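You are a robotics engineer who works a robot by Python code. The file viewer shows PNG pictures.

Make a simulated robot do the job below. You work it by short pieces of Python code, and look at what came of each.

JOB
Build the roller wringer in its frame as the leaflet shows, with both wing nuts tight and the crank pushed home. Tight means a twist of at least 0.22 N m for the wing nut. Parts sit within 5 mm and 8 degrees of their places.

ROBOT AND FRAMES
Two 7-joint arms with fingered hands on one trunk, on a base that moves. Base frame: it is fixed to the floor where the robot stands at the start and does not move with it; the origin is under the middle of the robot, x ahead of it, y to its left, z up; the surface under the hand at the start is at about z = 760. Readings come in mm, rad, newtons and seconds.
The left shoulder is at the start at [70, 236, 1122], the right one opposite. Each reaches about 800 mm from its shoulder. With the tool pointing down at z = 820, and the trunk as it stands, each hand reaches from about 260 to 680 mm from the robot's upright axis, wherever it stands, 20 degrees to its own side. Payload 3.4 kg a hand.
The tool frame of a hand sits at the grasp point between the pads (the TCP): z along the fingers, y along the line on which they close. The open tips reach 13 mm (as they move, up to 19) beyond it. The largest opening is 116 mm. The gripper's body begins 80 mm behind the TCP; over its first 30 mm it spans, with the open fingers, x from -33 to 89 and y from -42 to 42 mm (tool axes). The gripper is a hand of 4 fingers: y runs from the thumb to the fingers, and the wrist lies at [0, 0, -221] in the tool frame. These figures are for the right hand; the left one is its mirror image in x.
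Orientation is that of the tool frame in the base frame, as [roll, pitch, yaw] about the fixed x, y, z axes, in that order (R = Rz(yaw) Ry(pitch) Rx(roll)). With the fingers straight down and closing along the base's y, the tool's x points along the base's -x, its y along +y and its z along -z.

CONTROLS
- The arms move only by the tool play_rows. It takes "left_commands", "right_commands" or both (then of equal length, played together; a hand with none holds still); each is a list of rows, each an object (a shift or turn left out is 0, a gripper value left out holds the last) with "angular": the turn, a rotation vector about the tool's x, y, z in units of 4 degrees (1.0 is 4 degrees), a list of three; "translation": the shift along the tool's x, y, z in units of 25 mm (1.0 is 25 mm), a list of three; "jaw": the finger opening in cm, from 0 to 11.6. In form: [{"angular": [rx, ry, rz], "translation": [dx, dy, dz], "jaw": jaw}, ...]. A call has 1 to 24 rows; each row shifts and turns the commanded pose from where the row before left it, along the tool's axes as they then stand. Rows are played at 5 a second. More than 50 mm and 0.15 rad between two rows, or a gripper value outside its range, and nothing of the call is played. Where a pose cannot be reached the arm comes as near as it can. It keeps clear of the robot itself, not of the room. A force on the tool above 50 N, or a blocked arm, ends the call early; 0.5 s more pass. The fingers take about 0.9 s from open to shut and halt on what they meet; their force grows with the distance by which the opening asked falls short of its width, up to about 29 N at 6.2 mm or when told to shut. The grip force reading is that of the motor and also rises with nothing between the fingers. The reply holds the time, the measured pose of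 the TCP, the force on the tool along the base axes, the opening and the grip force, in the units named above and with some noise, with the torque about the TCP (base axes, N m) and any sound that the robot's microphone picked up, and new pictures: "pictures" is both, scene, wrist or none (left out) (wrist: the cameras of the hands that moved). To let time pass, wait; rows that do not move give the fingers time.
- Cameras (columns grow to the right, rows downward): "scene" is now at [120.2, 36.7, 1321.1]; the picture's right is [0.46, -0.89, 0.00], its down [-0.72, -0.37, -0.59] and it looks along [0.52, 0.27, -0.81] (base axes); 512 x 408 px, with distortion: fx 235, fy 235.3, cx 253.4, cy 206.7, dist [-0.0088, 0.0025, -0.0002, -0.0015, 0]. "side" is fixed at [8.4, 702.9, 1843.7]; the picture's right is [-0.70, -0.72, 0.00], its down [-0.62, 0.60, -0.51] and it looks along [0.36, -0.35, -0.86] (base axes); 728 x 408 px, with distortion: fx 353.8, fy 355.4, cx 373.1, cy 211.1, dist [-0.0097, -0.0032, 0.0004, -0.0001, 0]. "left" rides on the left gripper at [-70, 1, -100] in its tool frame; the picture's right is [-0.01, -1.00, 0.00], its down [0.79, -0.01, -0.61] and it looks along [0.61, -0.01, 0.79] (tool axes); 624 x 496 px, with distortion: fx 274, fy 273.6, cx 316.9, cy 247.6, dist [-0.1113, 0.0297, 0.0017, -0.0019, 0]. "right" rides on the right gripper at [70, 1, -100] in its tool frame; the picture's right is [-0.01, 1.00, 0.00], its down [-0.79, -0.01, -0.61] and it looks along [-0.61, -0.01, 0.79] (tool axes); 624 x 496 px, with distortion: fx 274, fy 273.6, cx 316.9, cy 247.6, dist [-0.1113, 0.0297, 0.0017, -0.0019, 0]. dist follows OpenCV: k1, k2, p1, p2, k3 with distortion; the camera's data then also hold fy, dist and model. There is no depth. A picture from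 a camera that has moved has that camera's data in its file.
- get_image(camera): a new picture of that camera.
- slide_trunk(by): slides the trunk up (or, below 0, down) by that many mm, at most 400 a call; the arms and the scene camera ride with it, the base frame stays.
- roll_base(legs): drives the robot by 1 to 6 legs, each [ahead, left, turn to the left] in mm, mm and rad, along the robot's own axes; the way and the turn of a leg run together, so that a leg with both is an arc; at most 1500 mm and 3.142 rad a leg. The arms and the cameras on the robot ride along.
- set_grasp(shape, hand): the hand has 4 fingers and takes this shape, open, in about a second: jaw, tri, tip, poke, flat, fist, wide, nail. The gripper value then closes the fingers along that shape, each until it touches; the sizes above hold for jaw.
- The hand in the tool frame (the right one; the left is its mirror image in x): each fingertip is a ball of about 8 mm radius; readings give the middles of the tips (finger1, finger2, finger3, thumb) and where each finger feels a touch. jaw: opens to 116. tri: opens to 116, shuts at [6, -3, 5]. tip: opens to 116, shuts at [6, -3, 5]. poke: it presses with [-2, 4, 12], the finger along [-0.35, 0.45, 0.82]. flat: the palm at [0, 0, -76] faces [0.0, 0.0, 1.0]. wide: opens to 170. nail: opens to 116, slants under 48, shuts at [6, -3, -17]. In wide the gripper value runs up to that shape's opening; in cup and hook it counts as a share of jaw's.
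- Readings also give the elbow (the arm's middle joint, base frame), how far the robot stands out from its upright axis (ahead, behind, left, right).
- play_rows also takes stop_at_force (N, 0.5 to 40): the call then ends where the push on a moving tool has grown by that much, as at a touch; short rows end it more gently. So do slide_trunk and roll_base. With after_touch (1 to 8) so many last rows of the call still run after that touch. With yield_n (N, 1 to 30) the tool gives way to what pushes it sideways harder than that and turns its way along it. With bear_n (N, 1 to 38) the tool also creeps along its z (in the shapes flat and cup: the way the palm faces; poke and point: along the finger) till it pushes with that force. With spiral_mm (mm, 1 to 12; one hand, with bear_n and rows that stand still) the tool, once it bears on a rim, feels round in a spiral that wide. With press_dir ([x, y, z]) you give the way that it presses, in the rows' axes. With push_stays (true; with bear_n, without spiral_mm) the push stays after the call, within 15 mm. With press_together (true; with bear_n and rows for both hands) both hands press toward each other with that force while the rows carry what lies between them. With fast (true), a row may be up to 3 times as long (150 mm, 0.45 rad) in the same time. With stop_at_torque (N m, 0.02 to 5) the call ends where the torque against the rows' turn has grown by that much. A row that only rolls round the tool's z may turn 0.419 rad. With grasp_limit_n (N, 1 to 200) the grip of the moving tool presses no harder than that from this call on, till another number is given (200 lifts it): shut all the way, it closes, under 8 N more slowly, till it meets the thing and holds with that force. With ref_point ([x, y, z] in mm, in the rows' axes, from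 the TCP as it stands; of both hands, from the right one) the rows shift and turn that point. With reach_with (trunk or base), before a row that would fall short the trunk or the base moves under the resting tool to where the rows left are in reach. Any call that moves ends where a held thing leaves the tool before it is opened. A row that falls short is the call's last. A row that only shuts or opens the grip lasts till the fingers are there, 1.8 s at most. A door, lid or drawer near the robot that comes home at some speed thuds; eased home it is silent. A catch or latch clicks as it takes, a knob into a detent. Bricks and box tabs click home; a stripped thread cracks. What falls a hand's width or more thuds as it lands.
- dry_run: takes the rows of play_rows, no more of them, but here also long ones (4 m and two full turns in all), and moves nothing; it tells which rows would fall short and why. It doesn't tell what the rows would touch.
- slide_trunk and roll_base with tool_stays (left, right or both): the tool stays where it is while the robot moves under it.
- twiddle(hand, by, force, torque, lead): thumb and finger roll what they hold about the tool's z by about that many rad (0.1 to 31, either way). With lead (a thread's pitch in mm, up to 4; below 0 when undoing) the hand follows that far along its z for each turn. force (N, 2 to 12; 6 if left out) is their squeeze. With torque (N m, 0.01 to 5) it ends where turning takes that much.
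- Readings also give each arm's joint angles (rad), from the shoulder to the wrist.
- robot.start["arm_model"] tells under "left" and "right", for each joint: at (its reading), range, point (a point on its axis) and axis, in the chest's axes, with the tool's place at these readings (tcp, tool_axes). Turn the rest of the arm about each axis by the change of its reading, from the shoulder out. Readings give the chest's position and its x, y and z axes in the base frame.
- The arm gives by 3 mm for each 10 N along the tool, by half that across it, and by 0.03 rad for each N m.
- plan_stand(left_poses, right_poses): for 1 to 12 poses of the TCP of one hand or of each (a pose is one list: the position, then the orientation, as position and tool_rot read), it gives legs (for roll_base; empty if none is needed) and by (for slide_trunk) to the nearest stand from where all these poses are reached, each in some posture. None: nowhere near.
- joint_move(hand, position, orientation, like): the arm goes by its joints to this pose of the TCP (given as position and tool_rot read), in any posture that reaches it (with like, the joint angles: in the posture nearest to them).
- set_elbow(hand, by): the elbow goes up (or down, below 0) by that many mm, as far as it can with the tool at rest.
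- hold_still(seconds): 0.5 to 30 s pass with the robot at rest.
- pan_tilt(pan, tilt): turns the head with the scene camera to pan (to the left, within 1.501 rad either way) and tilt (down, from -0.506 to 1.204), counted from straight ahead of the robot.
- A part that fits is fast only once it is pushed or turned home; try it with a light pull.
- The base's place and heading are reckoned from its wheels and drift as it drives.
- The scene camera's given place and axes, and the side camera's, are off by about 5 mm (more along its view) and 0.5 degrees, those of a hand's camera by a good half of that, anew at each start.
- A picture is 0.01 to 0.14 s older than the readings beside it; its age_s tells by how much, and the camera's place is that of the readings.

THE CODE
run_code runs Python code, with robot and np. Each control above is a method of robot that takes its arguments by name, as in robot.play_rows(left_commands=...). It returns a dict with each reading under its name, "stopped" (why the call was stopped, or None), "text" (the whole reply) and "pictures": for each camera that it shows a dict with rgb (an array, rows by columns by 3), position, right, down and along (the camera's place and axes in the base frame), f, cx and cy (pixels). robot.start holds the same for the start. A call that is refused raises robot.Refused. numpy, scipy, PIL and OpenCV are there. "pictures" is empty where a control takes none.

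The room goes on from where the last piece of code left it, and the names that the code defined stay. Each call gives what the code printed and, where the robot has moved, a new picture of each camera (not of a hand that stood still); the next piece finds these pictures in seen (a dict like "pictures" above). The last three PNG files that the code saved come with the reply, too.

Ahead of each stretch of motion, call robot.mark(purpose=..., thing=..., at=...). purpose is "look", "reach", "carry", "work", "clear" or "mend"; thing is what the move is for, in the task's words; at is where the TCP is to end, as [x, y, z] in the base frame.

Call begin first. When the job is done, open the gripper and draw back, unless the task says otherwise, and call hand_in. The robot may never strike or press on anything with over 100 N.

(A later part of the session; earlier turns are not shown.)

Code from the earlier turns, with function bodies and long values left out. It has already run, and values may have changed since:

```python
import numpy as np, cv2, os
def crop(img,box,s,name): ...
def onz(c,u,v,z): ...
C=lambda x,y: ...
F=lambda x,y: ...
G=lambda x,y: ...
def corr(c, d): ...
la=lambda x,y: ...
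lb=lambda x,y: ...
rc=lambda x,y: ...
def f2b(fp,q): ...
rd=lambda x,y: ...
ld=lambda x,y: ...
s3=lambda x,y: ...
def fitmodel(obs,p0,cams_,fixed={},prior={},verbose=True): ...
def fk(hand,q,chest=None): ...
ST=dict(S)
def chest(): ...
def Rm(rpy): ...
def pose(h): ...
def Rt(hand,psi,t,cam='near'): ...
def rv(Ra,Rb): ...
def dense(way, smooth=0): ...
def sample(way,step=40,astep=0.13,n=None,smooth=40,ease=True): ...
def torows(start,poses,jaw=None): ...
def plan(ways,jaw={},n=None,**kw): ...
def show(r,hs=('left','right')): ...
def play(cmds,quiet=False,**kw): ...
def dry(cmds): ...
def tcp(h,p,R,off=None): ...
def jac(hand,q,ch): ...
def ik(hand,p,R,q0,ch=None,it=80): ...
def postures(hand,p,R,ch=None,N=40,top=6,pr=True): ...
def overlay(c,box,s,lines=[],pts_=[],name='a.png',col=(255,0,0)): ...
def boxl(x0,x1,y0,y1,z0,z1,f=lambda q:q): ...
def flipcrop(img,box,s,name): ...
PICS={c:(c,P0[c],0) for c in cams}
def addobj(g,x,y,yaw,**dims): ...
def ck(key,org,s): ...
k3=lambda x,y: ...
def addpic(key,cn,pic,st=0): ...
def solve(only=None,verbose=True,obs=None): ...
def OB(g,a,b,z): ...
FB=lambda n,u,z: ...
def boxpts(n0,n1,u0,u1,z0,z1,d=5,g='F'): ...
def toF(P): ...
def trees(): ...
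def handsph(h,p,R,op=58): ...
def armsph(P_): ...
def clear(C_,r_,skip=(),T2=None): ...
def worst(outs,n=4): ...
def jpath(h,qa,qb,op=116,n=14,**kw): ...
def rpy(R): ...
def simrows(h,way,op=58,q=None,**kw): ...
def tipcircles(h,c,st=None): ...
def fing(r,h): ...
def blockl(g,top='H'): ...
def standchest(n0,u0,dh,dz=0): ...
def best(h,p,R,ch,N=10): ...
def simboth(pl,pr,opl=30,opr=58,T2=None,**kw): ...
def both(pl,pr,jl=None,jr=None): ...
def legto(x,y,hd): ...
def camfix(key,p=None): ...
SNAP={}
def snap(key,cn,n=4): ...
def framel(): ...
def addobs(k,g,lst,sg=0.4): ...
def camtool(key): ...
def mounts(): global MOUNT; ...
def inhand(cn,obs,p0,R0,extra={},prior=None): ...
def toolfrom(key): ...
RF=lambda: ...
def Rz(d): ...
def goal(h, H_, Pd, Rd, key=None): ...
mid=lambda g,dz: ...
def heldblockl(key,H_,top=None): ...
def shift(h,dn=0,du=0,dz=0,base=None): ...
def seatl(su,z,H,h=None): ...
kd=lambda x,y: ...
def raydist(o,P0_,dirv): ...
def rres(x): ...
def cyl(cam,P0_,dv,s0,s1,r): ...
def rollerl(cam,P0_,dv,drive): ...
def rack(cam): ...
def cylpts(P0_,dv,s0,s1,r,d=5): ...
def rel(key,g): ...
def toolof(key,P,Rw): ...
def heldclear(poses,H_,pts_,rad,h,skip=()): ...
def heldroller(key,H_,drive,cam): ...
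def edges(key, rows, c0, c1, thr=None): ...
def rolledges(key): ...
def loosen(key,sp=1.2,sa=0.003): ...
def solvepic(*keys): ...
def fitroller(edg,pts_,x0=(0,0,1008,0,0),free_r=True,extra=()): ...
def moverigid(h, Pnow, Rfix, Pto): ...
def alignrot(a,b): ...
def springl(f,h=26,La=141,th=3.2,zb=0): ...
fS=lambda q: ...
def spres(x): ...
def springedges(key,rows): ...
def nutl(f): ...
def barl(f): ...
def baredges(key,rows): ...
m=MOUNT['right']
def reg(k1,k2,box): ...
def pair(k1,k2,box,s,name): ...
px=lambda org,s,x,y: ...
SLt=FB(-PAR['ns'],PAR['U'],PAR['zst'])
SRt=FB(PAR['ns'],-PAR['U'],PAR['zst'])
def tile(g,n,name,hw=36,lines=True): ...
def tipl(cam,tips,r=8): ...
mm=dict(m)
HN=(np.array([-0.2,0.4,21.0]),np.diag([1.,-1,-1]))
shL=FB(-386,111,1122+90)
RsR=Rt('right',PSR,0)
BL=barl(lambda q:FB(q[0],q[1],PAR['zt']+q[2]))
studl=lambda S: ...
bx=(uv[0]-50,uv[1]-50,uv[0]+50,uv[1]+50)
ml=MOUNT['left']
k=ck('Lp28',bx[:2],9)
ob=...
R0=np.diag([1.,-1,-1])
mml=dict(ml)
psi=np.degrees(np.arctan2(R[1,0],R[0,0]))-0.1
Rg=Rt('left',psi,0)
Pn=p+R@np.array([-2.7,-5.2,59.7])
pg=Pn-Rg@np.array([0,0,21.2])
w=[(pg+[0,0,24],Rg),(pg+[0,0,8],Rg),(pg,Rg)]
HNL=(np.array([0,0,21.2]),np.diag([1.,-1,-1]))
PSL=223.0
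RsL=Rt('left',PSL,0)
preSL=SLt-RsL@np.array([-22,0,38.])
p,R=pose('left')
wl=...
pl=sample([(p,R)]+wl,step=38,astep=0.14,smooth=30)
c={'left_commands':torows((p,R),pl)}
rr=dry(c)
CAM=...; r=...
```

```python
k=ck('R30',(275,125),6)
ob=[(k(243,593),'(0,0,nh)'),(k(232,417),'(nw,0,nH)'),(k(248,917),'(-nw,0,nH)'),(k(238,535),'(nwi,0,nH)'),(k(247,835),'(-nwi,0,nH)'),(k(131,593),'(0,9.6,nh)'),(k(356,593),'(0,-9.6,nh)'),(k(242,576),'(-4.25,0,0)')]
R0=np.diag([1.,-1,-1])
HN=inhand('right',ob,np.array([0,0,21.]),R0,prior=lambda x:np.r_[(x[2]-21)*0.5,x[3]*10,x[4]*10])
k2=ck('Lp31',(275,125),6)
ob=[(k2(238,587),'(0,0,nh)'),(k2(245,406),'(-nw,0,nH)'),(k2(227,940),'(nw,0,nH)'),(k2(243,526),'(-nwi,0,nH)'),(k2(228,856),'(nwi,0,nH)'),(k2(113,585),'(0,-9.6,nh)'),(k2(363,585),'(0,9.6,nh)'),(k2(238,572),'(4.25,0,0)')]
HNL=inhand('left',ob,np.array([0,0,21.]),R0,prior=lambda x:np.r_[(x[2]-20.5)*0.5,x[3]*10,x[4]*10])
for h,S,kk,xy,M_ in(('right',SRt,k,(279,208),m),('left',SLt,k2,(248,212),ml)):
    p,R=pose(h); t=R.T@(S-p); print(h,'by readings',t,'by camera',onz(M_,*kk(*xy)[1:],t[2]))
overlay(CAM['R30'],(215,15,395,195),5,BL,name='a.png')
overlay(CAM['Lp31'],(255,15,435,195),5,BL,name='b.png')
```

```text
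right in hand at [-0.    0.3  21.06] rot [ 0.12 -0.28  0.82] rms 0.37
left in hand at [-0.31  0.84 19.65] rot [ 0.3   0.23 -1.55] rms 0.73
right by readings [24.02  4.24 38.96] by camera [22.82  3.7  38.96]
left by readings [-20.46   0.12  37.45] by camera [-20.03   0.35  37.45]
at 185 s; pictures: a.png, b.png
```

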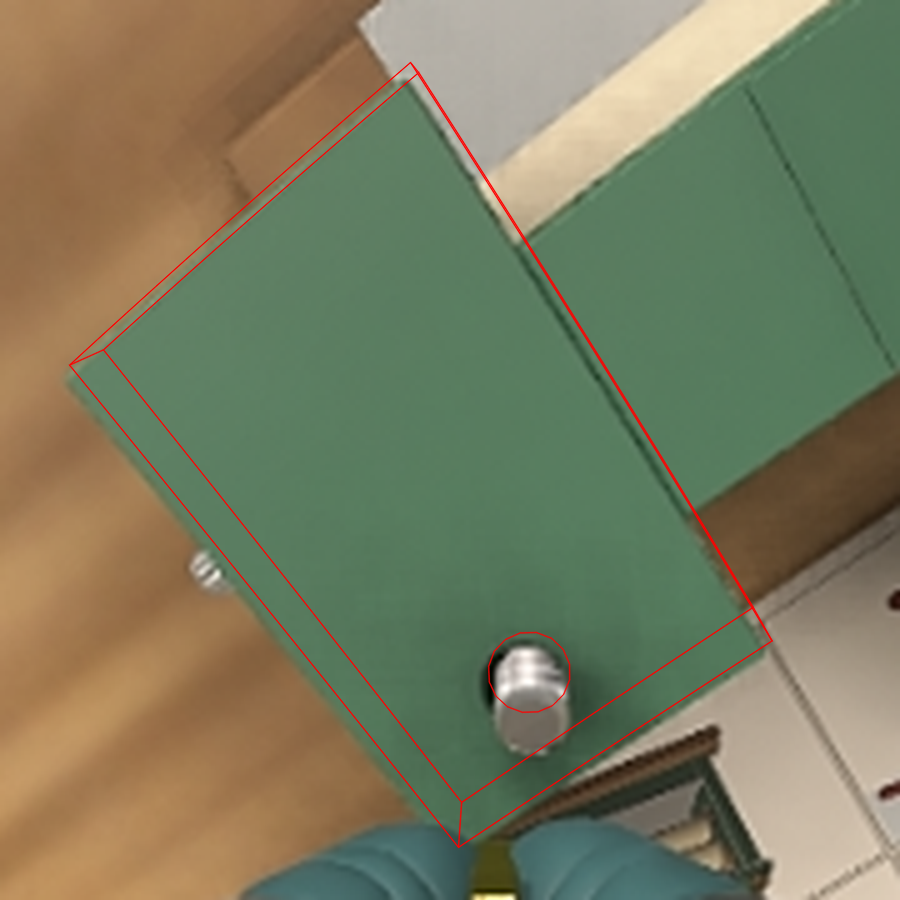

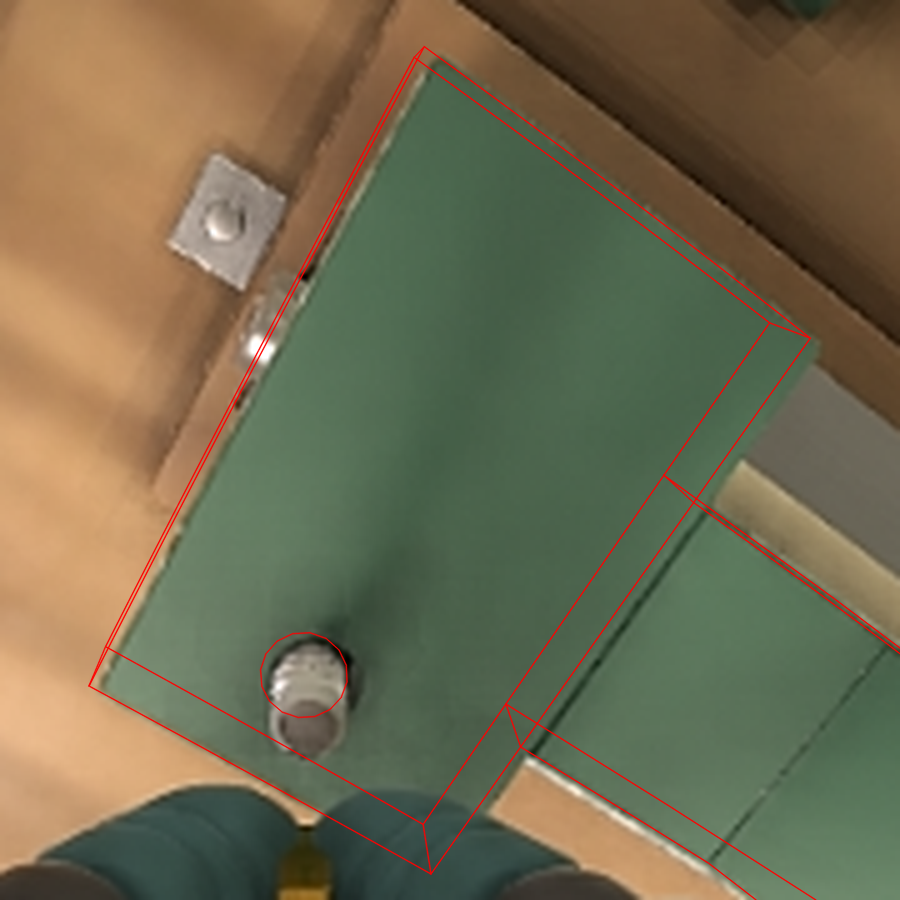

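```python
pR,RR=pose('right'); pL,RL=pose('left')
SRe=pR+RR@np.array([22.82,3.7,38.96]); SLe=pL+RL@np.array([-20.03,0.35,37.45])
# the plates' corners, in the same terms
k=ck('R30',(215,15),5); CR=[pR+RR@onz(m,*k(*xy)[1:],38.96+14.5) for xy in[(64,378),(403,77),(768,652),(691,513)]]
k2=ck('Lp31',(255,15),5); CL=[pL+RL@onz(ml,*k2(*xy)[1:],37.45+14.5) for xy in[(434,58),(822,346),(98,692),(527,756)]]
gR=(SRe+[0,0,4]-RsR@HN[0],RsR); gL=(SLe+[0,0,4]-RsL@HNL[0],RsL)
pr=sample([(pR,RR),((pR+gR[0])/2+[0,0,2],RsR),gR],n=3,smooth=8); pl=sample([(pL,RL),((pL+gL[0])/2+[0,0,2],RsL),gL],n=3,smooth=8)
c,pl,pr=both(pl,pr)
robot.mark(purpose='carry',thing='both wing nuts',at=(SRt+[0,0,21]).round().tolist())
r=play(c,stop_at_force=4)
snap('R31','right',4); snap('Lp32','left',4); snap('Sc17','scene',4)
for h,key,M_,S,C_,H_,nm in(('right','R31',m,SRe,CR,HN,'a.png'),('left','Lp32',ml,SLe,CL,HNL,'b.png')):
    p,R=pose(h); print(h,'stud - nut',R.T@(S-p)-H_[0])
    cm=dict(M_); cm['rgb']=PICS[key][1]['rgb']
    overlay(cm,(200,30,460,290),4,[[R.T@(q-p) for q in L] for L in studl(S)],[R.T@(q-p) for q in C_],name=nm)
```

```text
t 186.1 stopped: None
left p [401.7, 521.5, 1044.9] rpy [ 179.8    0.  -136.8] F [-0.2, -0.1, -0.4] M [0.01, 0.02, 0.0] open 1.1 g 13.8
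   q [1.868, 1.101, -1.733, 1.977, 1.731, -1.613, 2.88] elbow [124.9, 657.5, 1249.6]
right p [518.0, 212.6, 1045.7] rpy [179.8  -0.2 158. ] F [-0.6, 0.3, -0.8] M [0.01, 0.01, 0.01] open 2.5 g 14.2
   q [1.703, 0.539, -1.548, 1.754, -1.443, 1.632, -2.796] elbow [478.0, -94.4, 1243.8]
  > left_touch: [[-18.3, 2.5, 3.9], [19.1, 3.4, 3.6], [17.9, -1.1, 3.9], [-19.2, -1.5, 3.9]]
  > right_touch: [[18.2, 0.9, 3.3], [-18.8, 1.4, 3.9], [-17.3, -2.2, 4.0], [18.4, -3.0, 4.0]]
  > left joints allow a turn about the tool's z of: [5.76, 0.0]
  > right joints allow a turn about the tool's z of: [6.283, -0.175]
right stud - nut [-1.03 -2.92  4.29]
left stud - nut [ 0.14 -0.25  4.92]
at 186 s; pictures: scene, right, left, side, a.png, b.png
```

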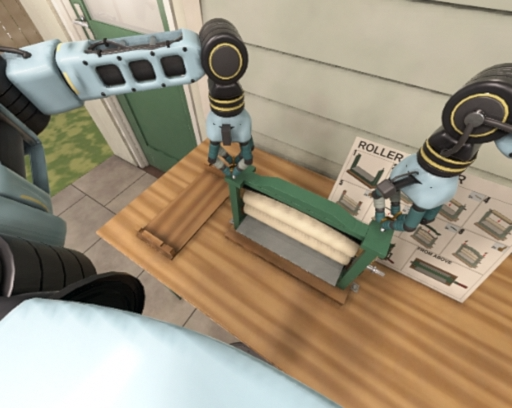

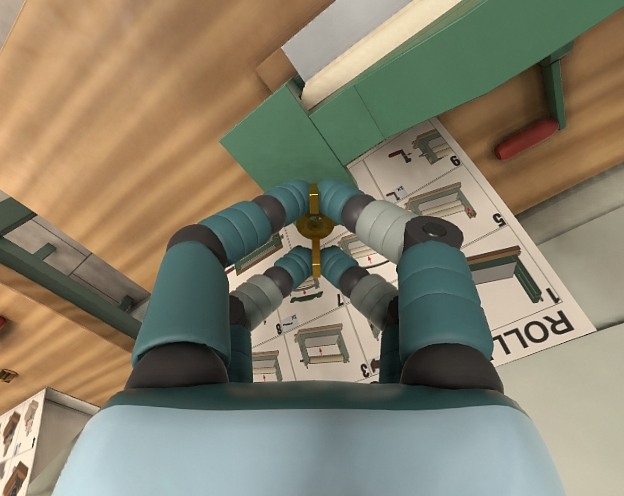

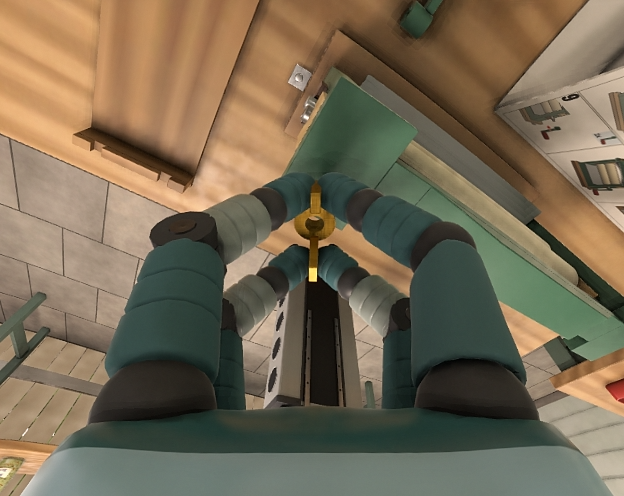

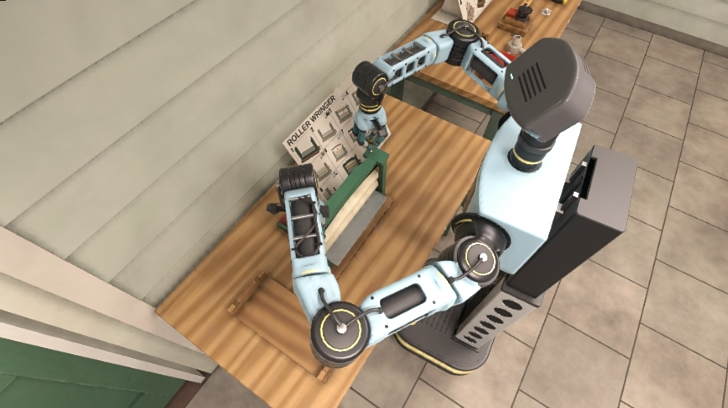

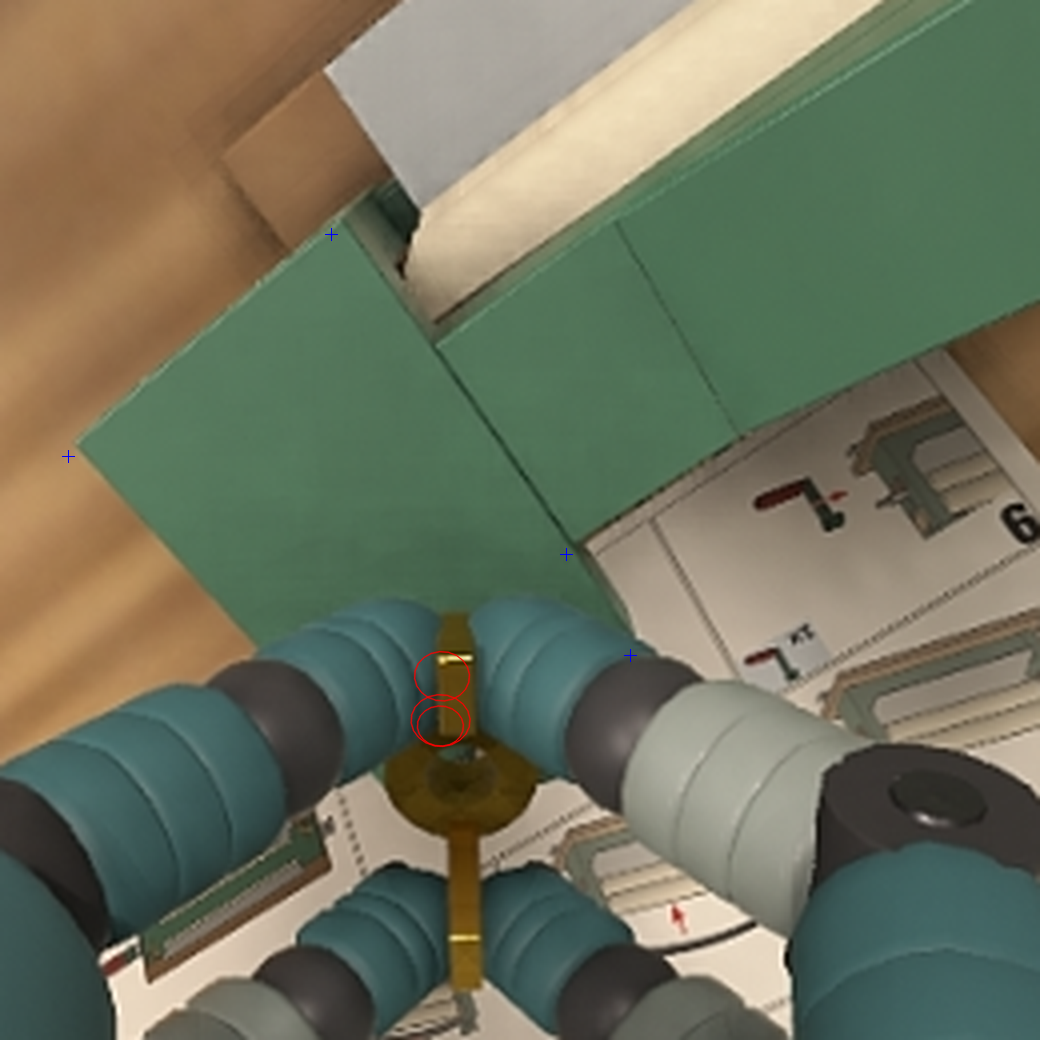

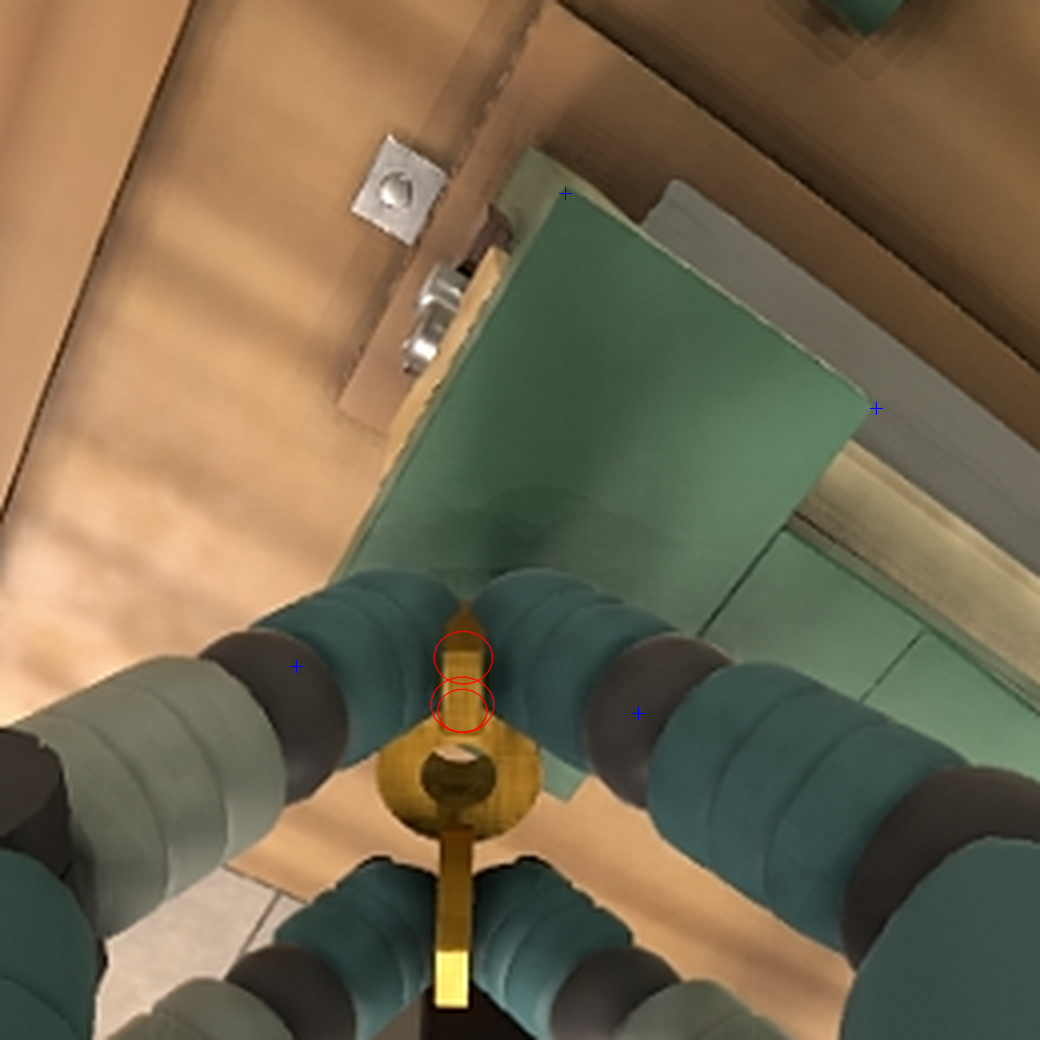

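```python
def studfix(h,key,org,s,xys,idx,C_,S):
    M_=MOUNT[h]; p,R=pose(h); k=ck(key,org,s); D=[]
    for xy,i in zip(xys,idx):
        t=R.T@(C_[i]-p); D.append(onz(M_,*k(*xy)[1:],t[2])-t)
    print(np.round(D,2)); return R.T@(S-p)+np.mean(D,0)
tR=studfix('right','R31',(200,30),4,[(77,443),(341,221),(578,543)],[0,1,3],CR,SRe); print(tR-HN[0])
tL=studfix('left','Lp32',(200,30),4,[(567,190),(870,403)],[0,1],CL,SLe); print(tL-HNL[0])
d=tR-HN[0]
rows=[{'translation':[d[0]/25,d[1]/25,1.0/25]}]+[{'translation':[0,0,2/25]}]*5
r=play({'right_commands':rows},stop_at_force=3)
p,R=pose('right'); print('stud-nut by readings',R.T@(SRe-p)-HN[0],'F tool',R.T@np.array(r['right_force']))
snap('R32','right',4); snap('Sc18','scene',4)
crop(PICS['R32'][1]['rgb'],(275,165,355,285),8,'a.png')
crop(PICS['Sc18'][1]['rgb'],(355,195,420,255),14,'b.png')
```

```text
[[ 1.68  1.57 -0.  ]
 [ 1.36  1.3  -0.  ]
 [ 1.59  1.5   0.  ]]
[ 0.51 -1.46  4.29]
[[-0.29 -0.21  0.  ]
 [-0.6   0.91  0.  ]]
[-0.31  0.1   4.92]
t 187.7 stopped: stopped in row 6 (right hand): the force on the tool changed by as much as was asked; the commanded pose now lies on the row's line, as far along as the tool got
right p [517.3, 210.6, 1041.3] rpy [179.8  -0.2 158. ] F [1.0, -0.4, 0.5] M [0.0, -0.01, -0.02] open 2.4 g 14.1
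   q [1.695, 0.545, -1.552, 1.765, -1.45, 1.627, -2.793] elbow [476.5, -92.5, 1241.4]
  > left_touch: [[-17.5, 1.8, 4.1], [18.7, 2.9, 4.6], [18.1, -0.9, 3.8], [-19.3, -1.9, 4.6]]
  > right_touch: [[18.3, 0.9, 3.9], [-19.3, 2.0, 3.8], [-17.0, -2.0, 3.6], [18.7, -3.3, 4.6]]
  > right joints allow a turn about the tool's z of: [6.283, -0.175]
  > stopped in row 6 (right hand): the force on the tool changed by as much as was asked; the commanded pose now lies on the row's line, as far along as the tool got
stud-nut by readings [-0.94 -0.79 -0.11] F tool [-1.08  0.01 -0.5 ]
at 188 s; pictures: scene, right, side, a.png, b.png
```

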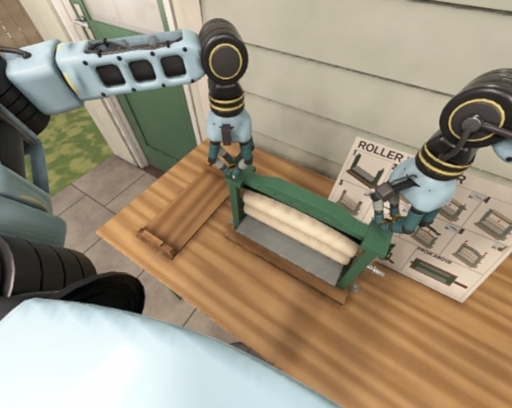

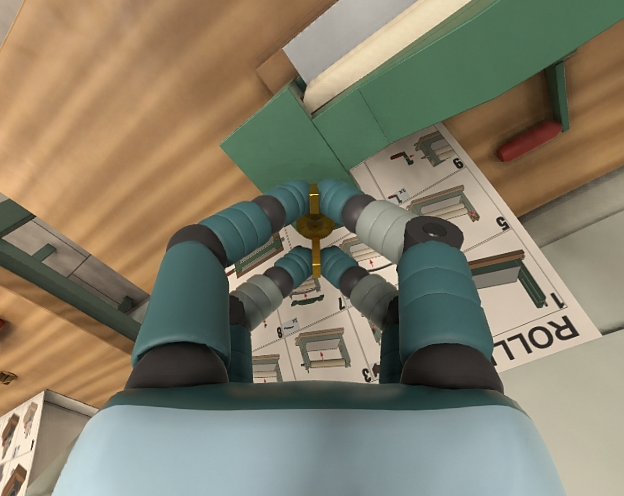

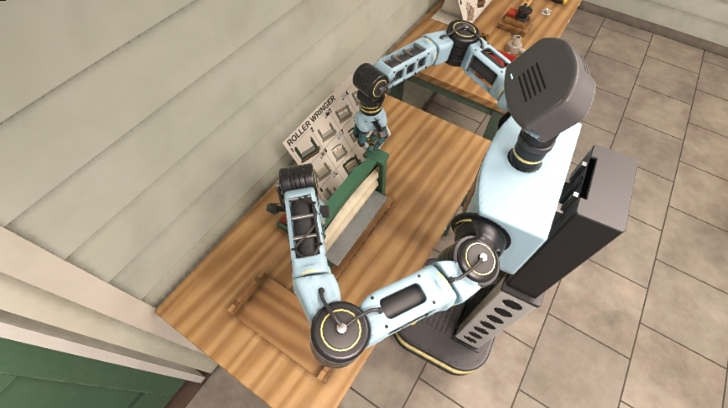

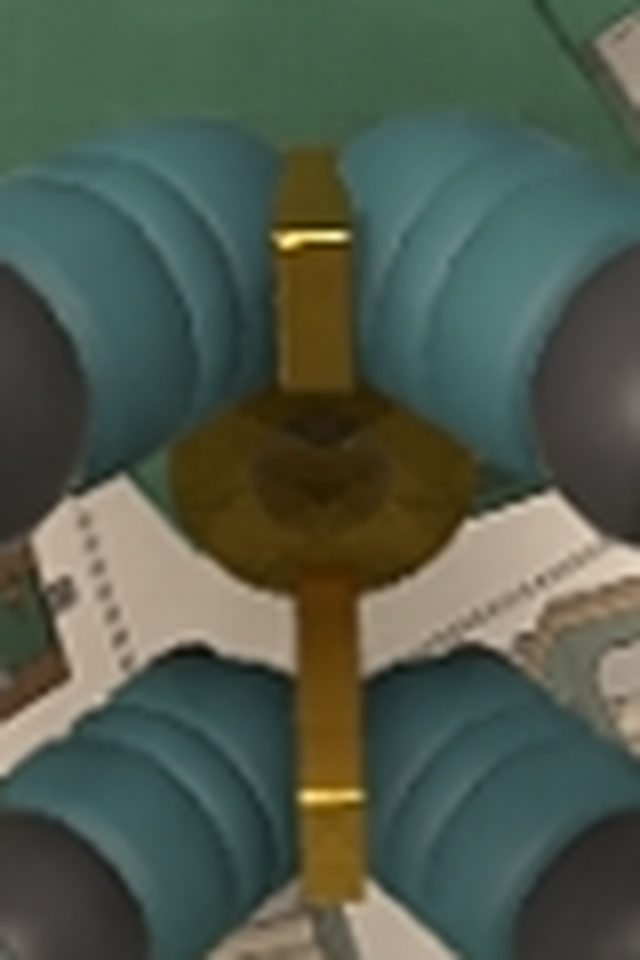

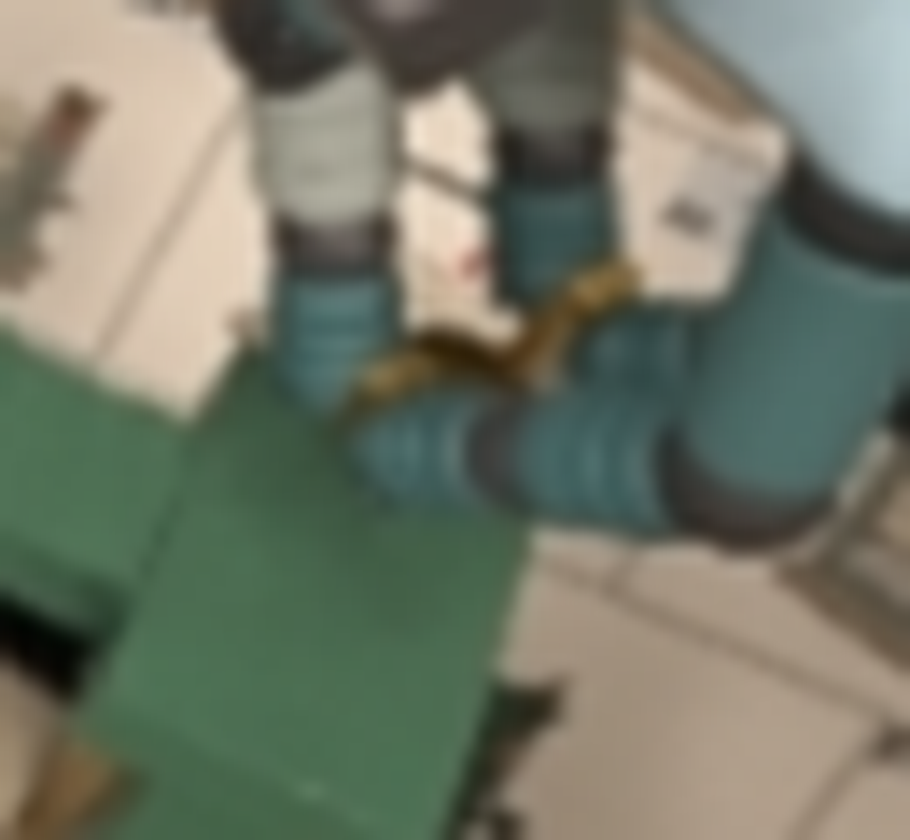

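```python
p,R=pose('right'); cm=dict(m); cm['rgb']=PICS['R32'][1]['rgb']
overlay(cm,(205,70,365,200),7,[],[R.T@(q-p) for q in CR],name='a.png')
print(ST['right_position'],SNAP['R32']['right_position'])
```

```text
[517.3, 210.6, 1041.3] [517.3, 210.6, 1041.3]
at 188 s; pictures: a.png
```

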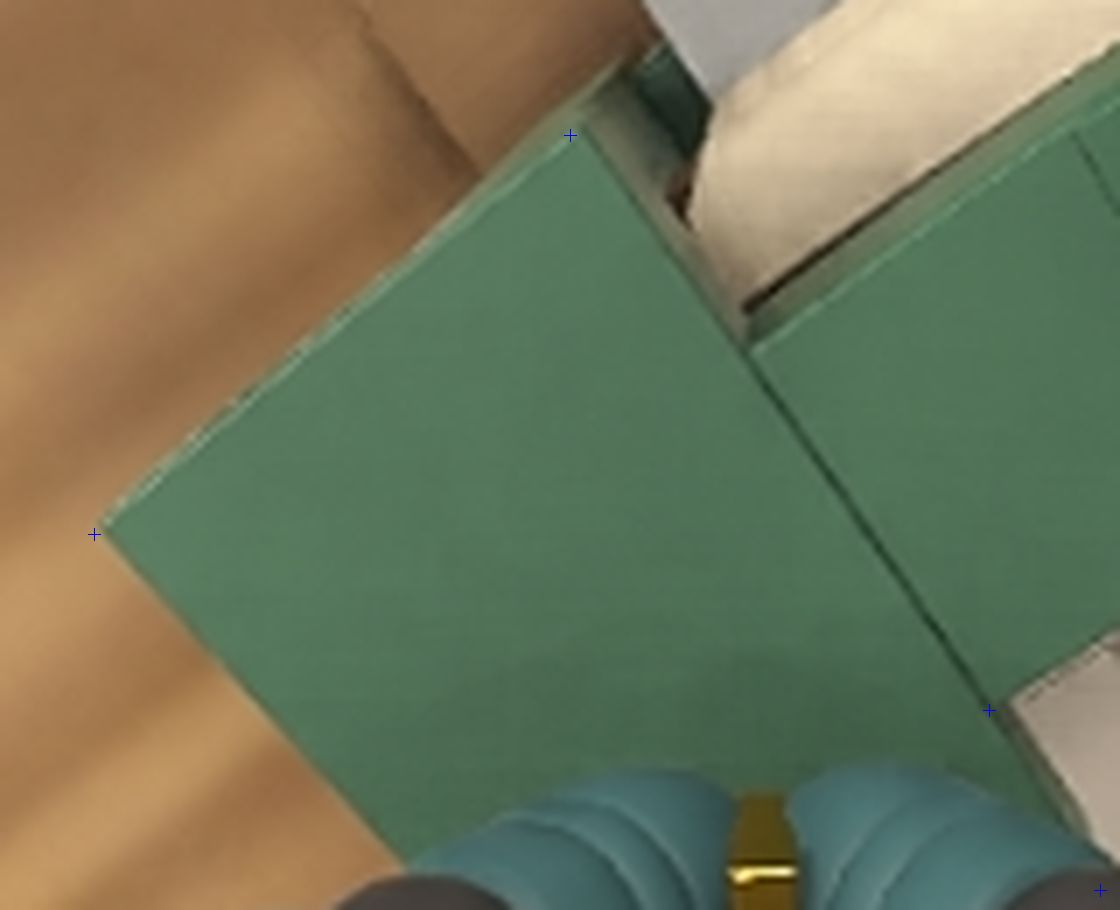

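```python
def turnrows(ang,n=None,dz=0.0):
    n=n or int(np.ceil(abs(ang)/0.415)); a=np.degrees(ang/n)/4
    return [dict(angular=[0,0,a],**({'translation':[0,0,dz/n/25]} if dz else {})) for _ in range(n)]
robot.mark(purpose='work',thing='right wing nut',at=pose('right')[0].round().tolist())
z_before=pose('right')[0][2]
r=robot.play_rows(right_commands=turnrows(5.68),bear_n=3,stop_at_torque=0.15); ST.update(r)
print(r['text'][:2500]); print('dz',r['right_position'][2]-z_before)
snap('R33','right',4); snap('Sc19','scene',4)
crop(PICS['R33'][1]['rgb'],(275,165,355,285),8,'a.png')
crop(PICS['Sc19'][1]['rgb'],(355,195,420,255),14,'b.png')
```

```text
time: 191.2
left_position: [402.5, 520.8, 1044.1]
left_tool_rot: [3.138, 0.002, -2.387]
left_force: [-0.3, 0.1, 0.1]
left_moment: [0.02, -0.01, -0.02]
left_opening: 0.9
left_grasp_force: 14.2
left_shape: jaw
left_fingertips: [[-19.3, 7.4, 4.6], [18.8, 7.9, 4.0], [19.3, -6.0, 4.1], [-19.4, -7.4, 3.7]]
left_touch: [[-17.8, 2.0, 4.4], [19.2, 2.6, 3.6], [18.3, -0.5, 3.6], [-19.0, -2.5, 3.7]]
left_joint angles: [1.868, 1.103, -1.731, 1.979, 1.731, -1.613, 2.882]
left_elbow: [124.9, 657.5, 1249.6]
right_position: [518.1, 210.5, 1032.4]
right_tool_rot: [3.139, -0.001, -2.929]
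right_force: [3.8, 1.0, 1.1]
right_moment: [0.02, -0.02, 0.03]
right_opening: 2.9
right_grasp_force: 13.5
right_shape: tip
right_fingertips: [[19.4, 5.4, 4.4], [-18.8, 6.9, 4.5], [-19.2, -7.5, 4.0], [17.8, -8.4, 3.9]]
right_touch: [[17.9, 1.0, 4.0], [-19.3, 2.2, 3.7], [-18.4, -1.3, 4.0], [17.3, -2.4, 3.9]]
right_joint angles: [1.791, 0.539, -1.689, 1.77, -1.388, 1.527, 2.887]
right_elbow: [473.3, -94.3, 1260.8]
right joints allow a turn about the tool's z of: [0.175, -5.76]
trunk travel left (down, up): [-717.0, 223.0]
robot x, y, heading: [64.9, 146.3, 0.313]
stands out: [526.0, 263.0, 536.0, 414.0]
chest position: [69.4, 147.6, 1210.4]
chest axes: [[0.9518, 0.3066, -0.0038], [-0.3066, 0.9518, -0.0006], [0.0035, 0.0018, 1.0]]
head pan, tilt: [0.476, 0.939]
dz -8.899999999999864
at 191 s; pictures: scene, right, side, a.png, b.png
```

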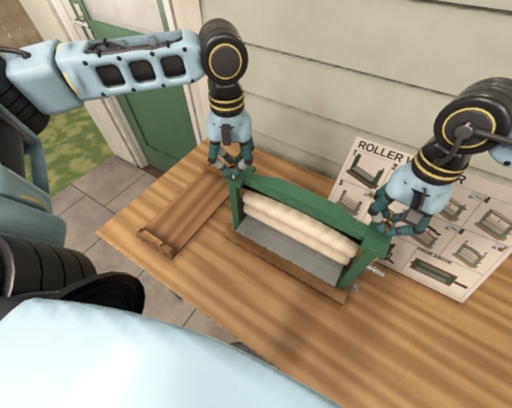

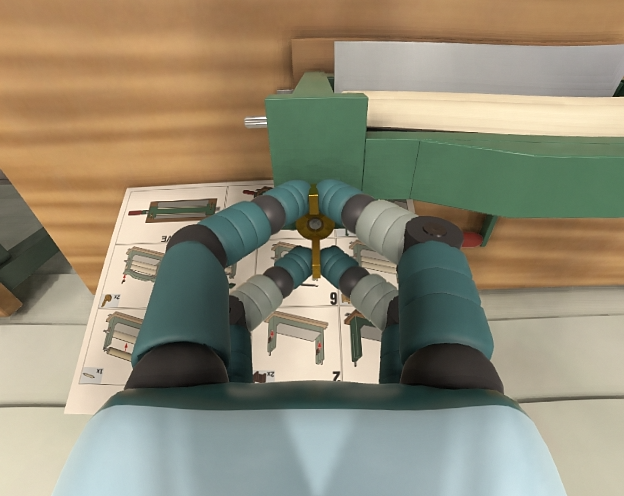

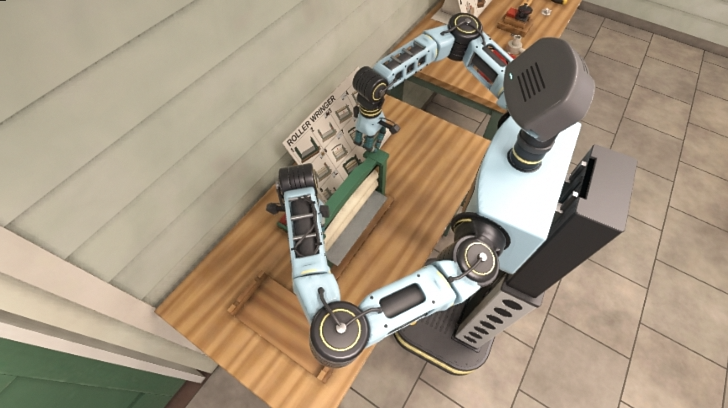

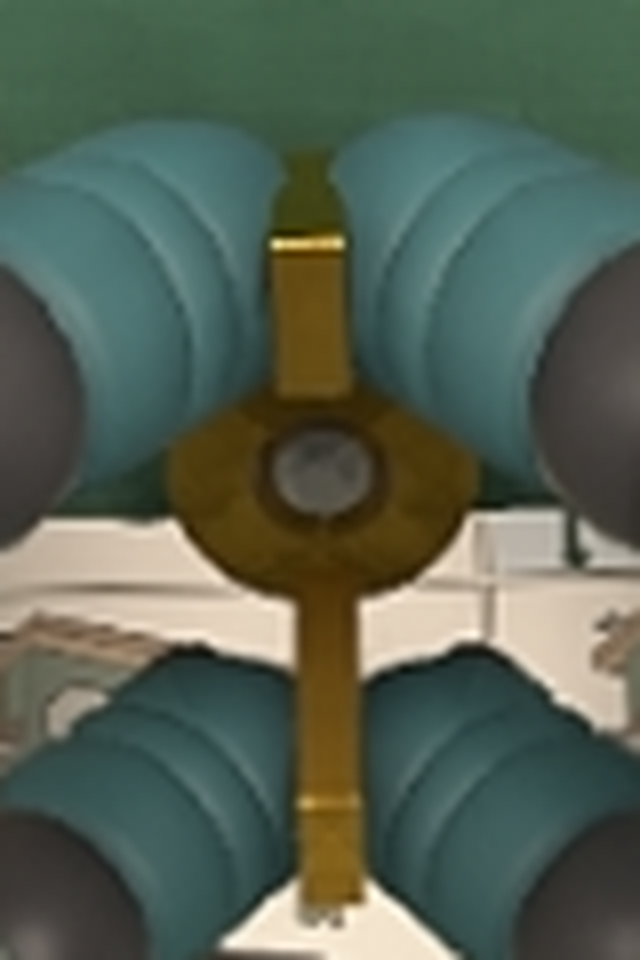

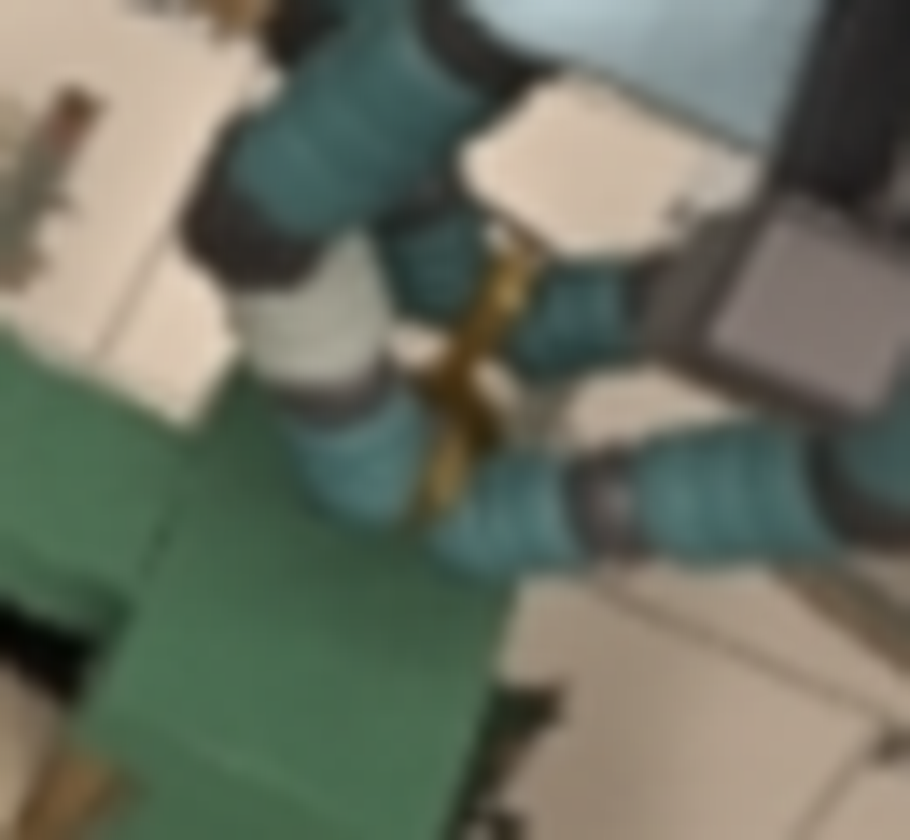

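```python
snap('Lp33','left',4)
d1,cc=reg('Lp32','Lp33',(335,72,365,100)); d2,cc2=reg('Lp32','Lp33',(395,115,425,150)); print(d1,cc,d2,cc2)
sh_=(d1+d2)/2
a=onz(ml,370,110,39.5); b=onz(ml,370+sh_[0],110+sh_[1],39.5); print(b-a)
d=tL-HNL[0]+(b-a); print(d)
robot.mark(purpose='carry',thing='left wing nut',at=(SLt+[0,0,20]).round().tolist())
rows=[{'translation':[d[0]/25,d[1]/25,1.5/25]}]+[{'translation':[0,0,2/25]}]*5
r=play({'left_commands':rows},stop_at_force=3)
p,R=pose('left'); print('stud-nut by readings',R.T@(SLe-p)-HNL[0],'F tool',R.T@np.array(r['left_force']))
snap('Lp34','left',4)
cm=dict(ml); cm['rgb']=PICS['Lp34'][1]['rgb']
overlay(cm,(270,60,440,290),4.5,[],[R.T@(q-p) for q in CL],name='a.png')
```

```text
[-0.79  0.68] 0.9335753357493737 [-0.67  0.75] 0.9491897834689083
[0.33 0.31 0.  ]
[0.02 0.41 4.92]
t 193.0 stopped: None
left p [401.8, 522.0, 1032.9] rpy [ 179.8    0.1 -136.8] F [1.6, 1.3, -0.6] M [0.01, -0.01, -0.01] open 0.9 g 14.5
   q [1.847, 1.108, -1.742, 1.99, 1.71, -1.59, 2.885] elbow [125.2, 657.7, 1247.8]
  > left_touch: [[-18.4, 1.4, 3.9], [18.7, 3.4, 4.0], [18.2, -0.5, 4.0], [-18.4, -2.1, 4.2]]
  > right_touch: [[18.1, 1.5, 3.6], [-19.4, 1.6, 4.0], [-17.7, -2.3, 3.6], [18.5, -2.3, 3.7]]
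  > left joints allow a turn about the tool's z of: [5.76, 0.0]
stud-nut by readings [ 0.58 -0.5  -7.08] F tool [-2.05 -0.15  0.6 ]
at 193 s; pictures: scene, left, side, a.png
```

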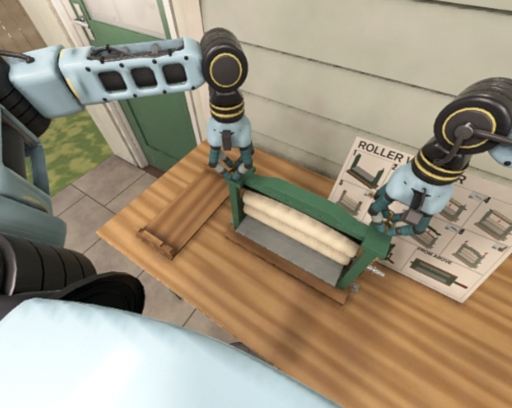

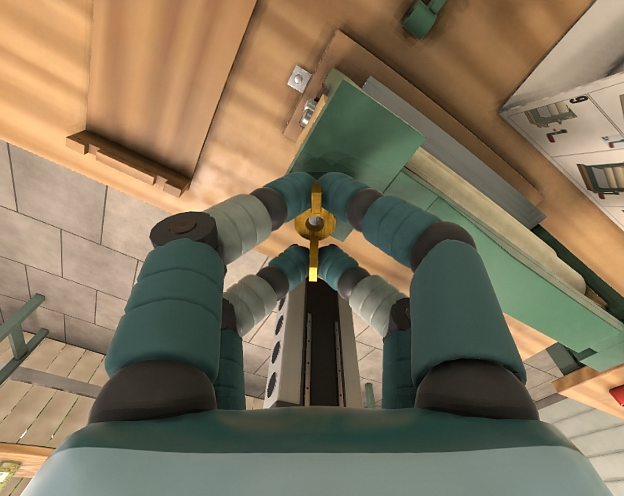

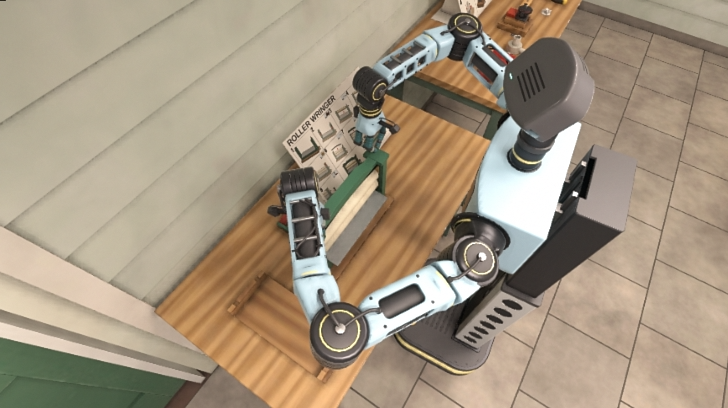

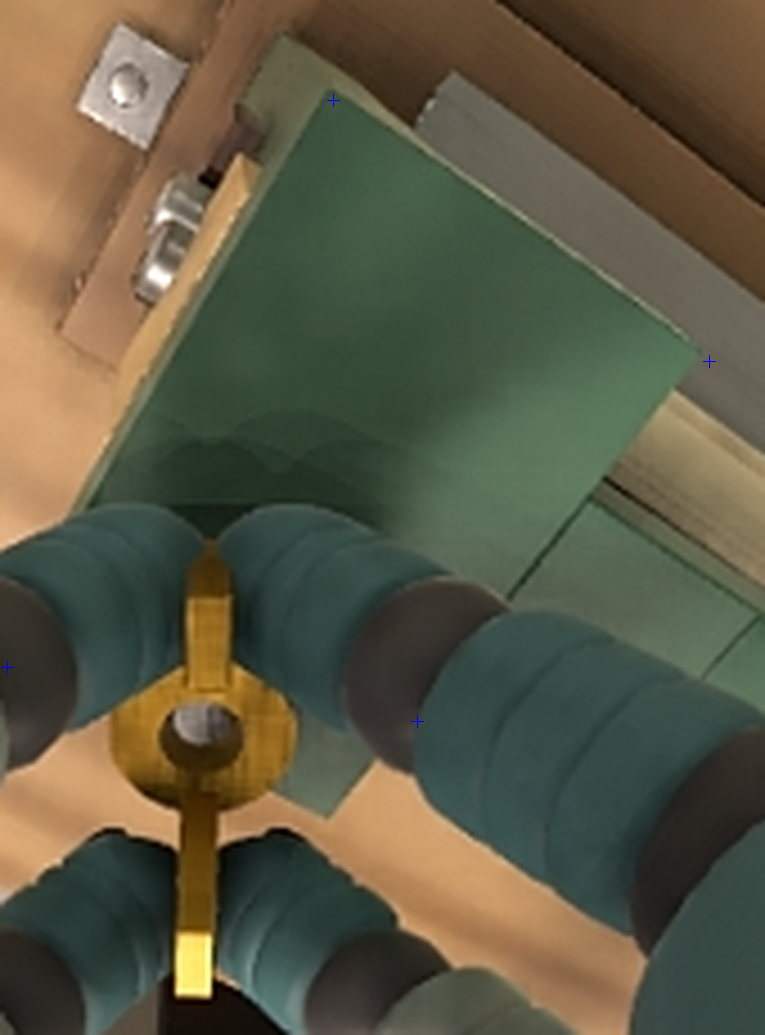

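```python
robot.mark(purpose='work',thing='left wing nut',at=pose('left')[0].round().tolist())
z_before=pose('left')[0][2]
r=robot.play_rows(left_commands=turnrows(5.76),bear_n=3,stop_at_torque=0.15); ST.update(r)
show(r,['left','right']); print('dz',r['left_position'][2]-z_before, r.get('sound'))
snap('Lp35','left',4); snap('Sc20','scene',4); snap('R34','right',3)
crop(PICS['Lp35'][1]['rgb'],(275,165,355,285),8,'a.png')
crop(PICS['Sc20'][1]['rgb'],(200,135,270,200),14,'b.png')
```

```text
t 196.4 stopped: None
left p [402.1, 523.0, 1028.9] rpy [ 179.8   -0.1 -107. ] F [1.1, 0.4, 2.1] M [0.0, -0.05, 0.03] open 1.2 g 14.2
   q [1.527, 1.107, -1.388, 1.984, 1.611, -1.712, -2.869] elbow [131.1, 655.9, 1210.3]
right p [518.1, 210.4, 1032.4] rpy [ 180.    -0.1 -168. ] F [4.8, 0.2, 1.1] M [0.05, -0.04, 0.04] open 2.8 g 14.5
   q [1.791, 0.539, -1.689, 1.77, -1.388, 1.527, 2.889] elbow [472.0, -94.6, 1259.9]
  > left_touch: [[-17.9, 2.3, 3.7], [19.0, 2.9, 3.6], [18.0, -1.1, 3.7], [-19.0, -2.2, 3.7]]
  > right_touch: [[17.3, 0.6, 4.4], [-18.9, 2.3, 3.7], [-17.4, -1.9, 4.3], [17.7, -3.1, 4.2]]
  > left joints allow a turn about the tool's z of: [0.0, -5.76]
dz -4.0 None
at 196 s; pictures: scene, left, side, a.png, b.png
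```

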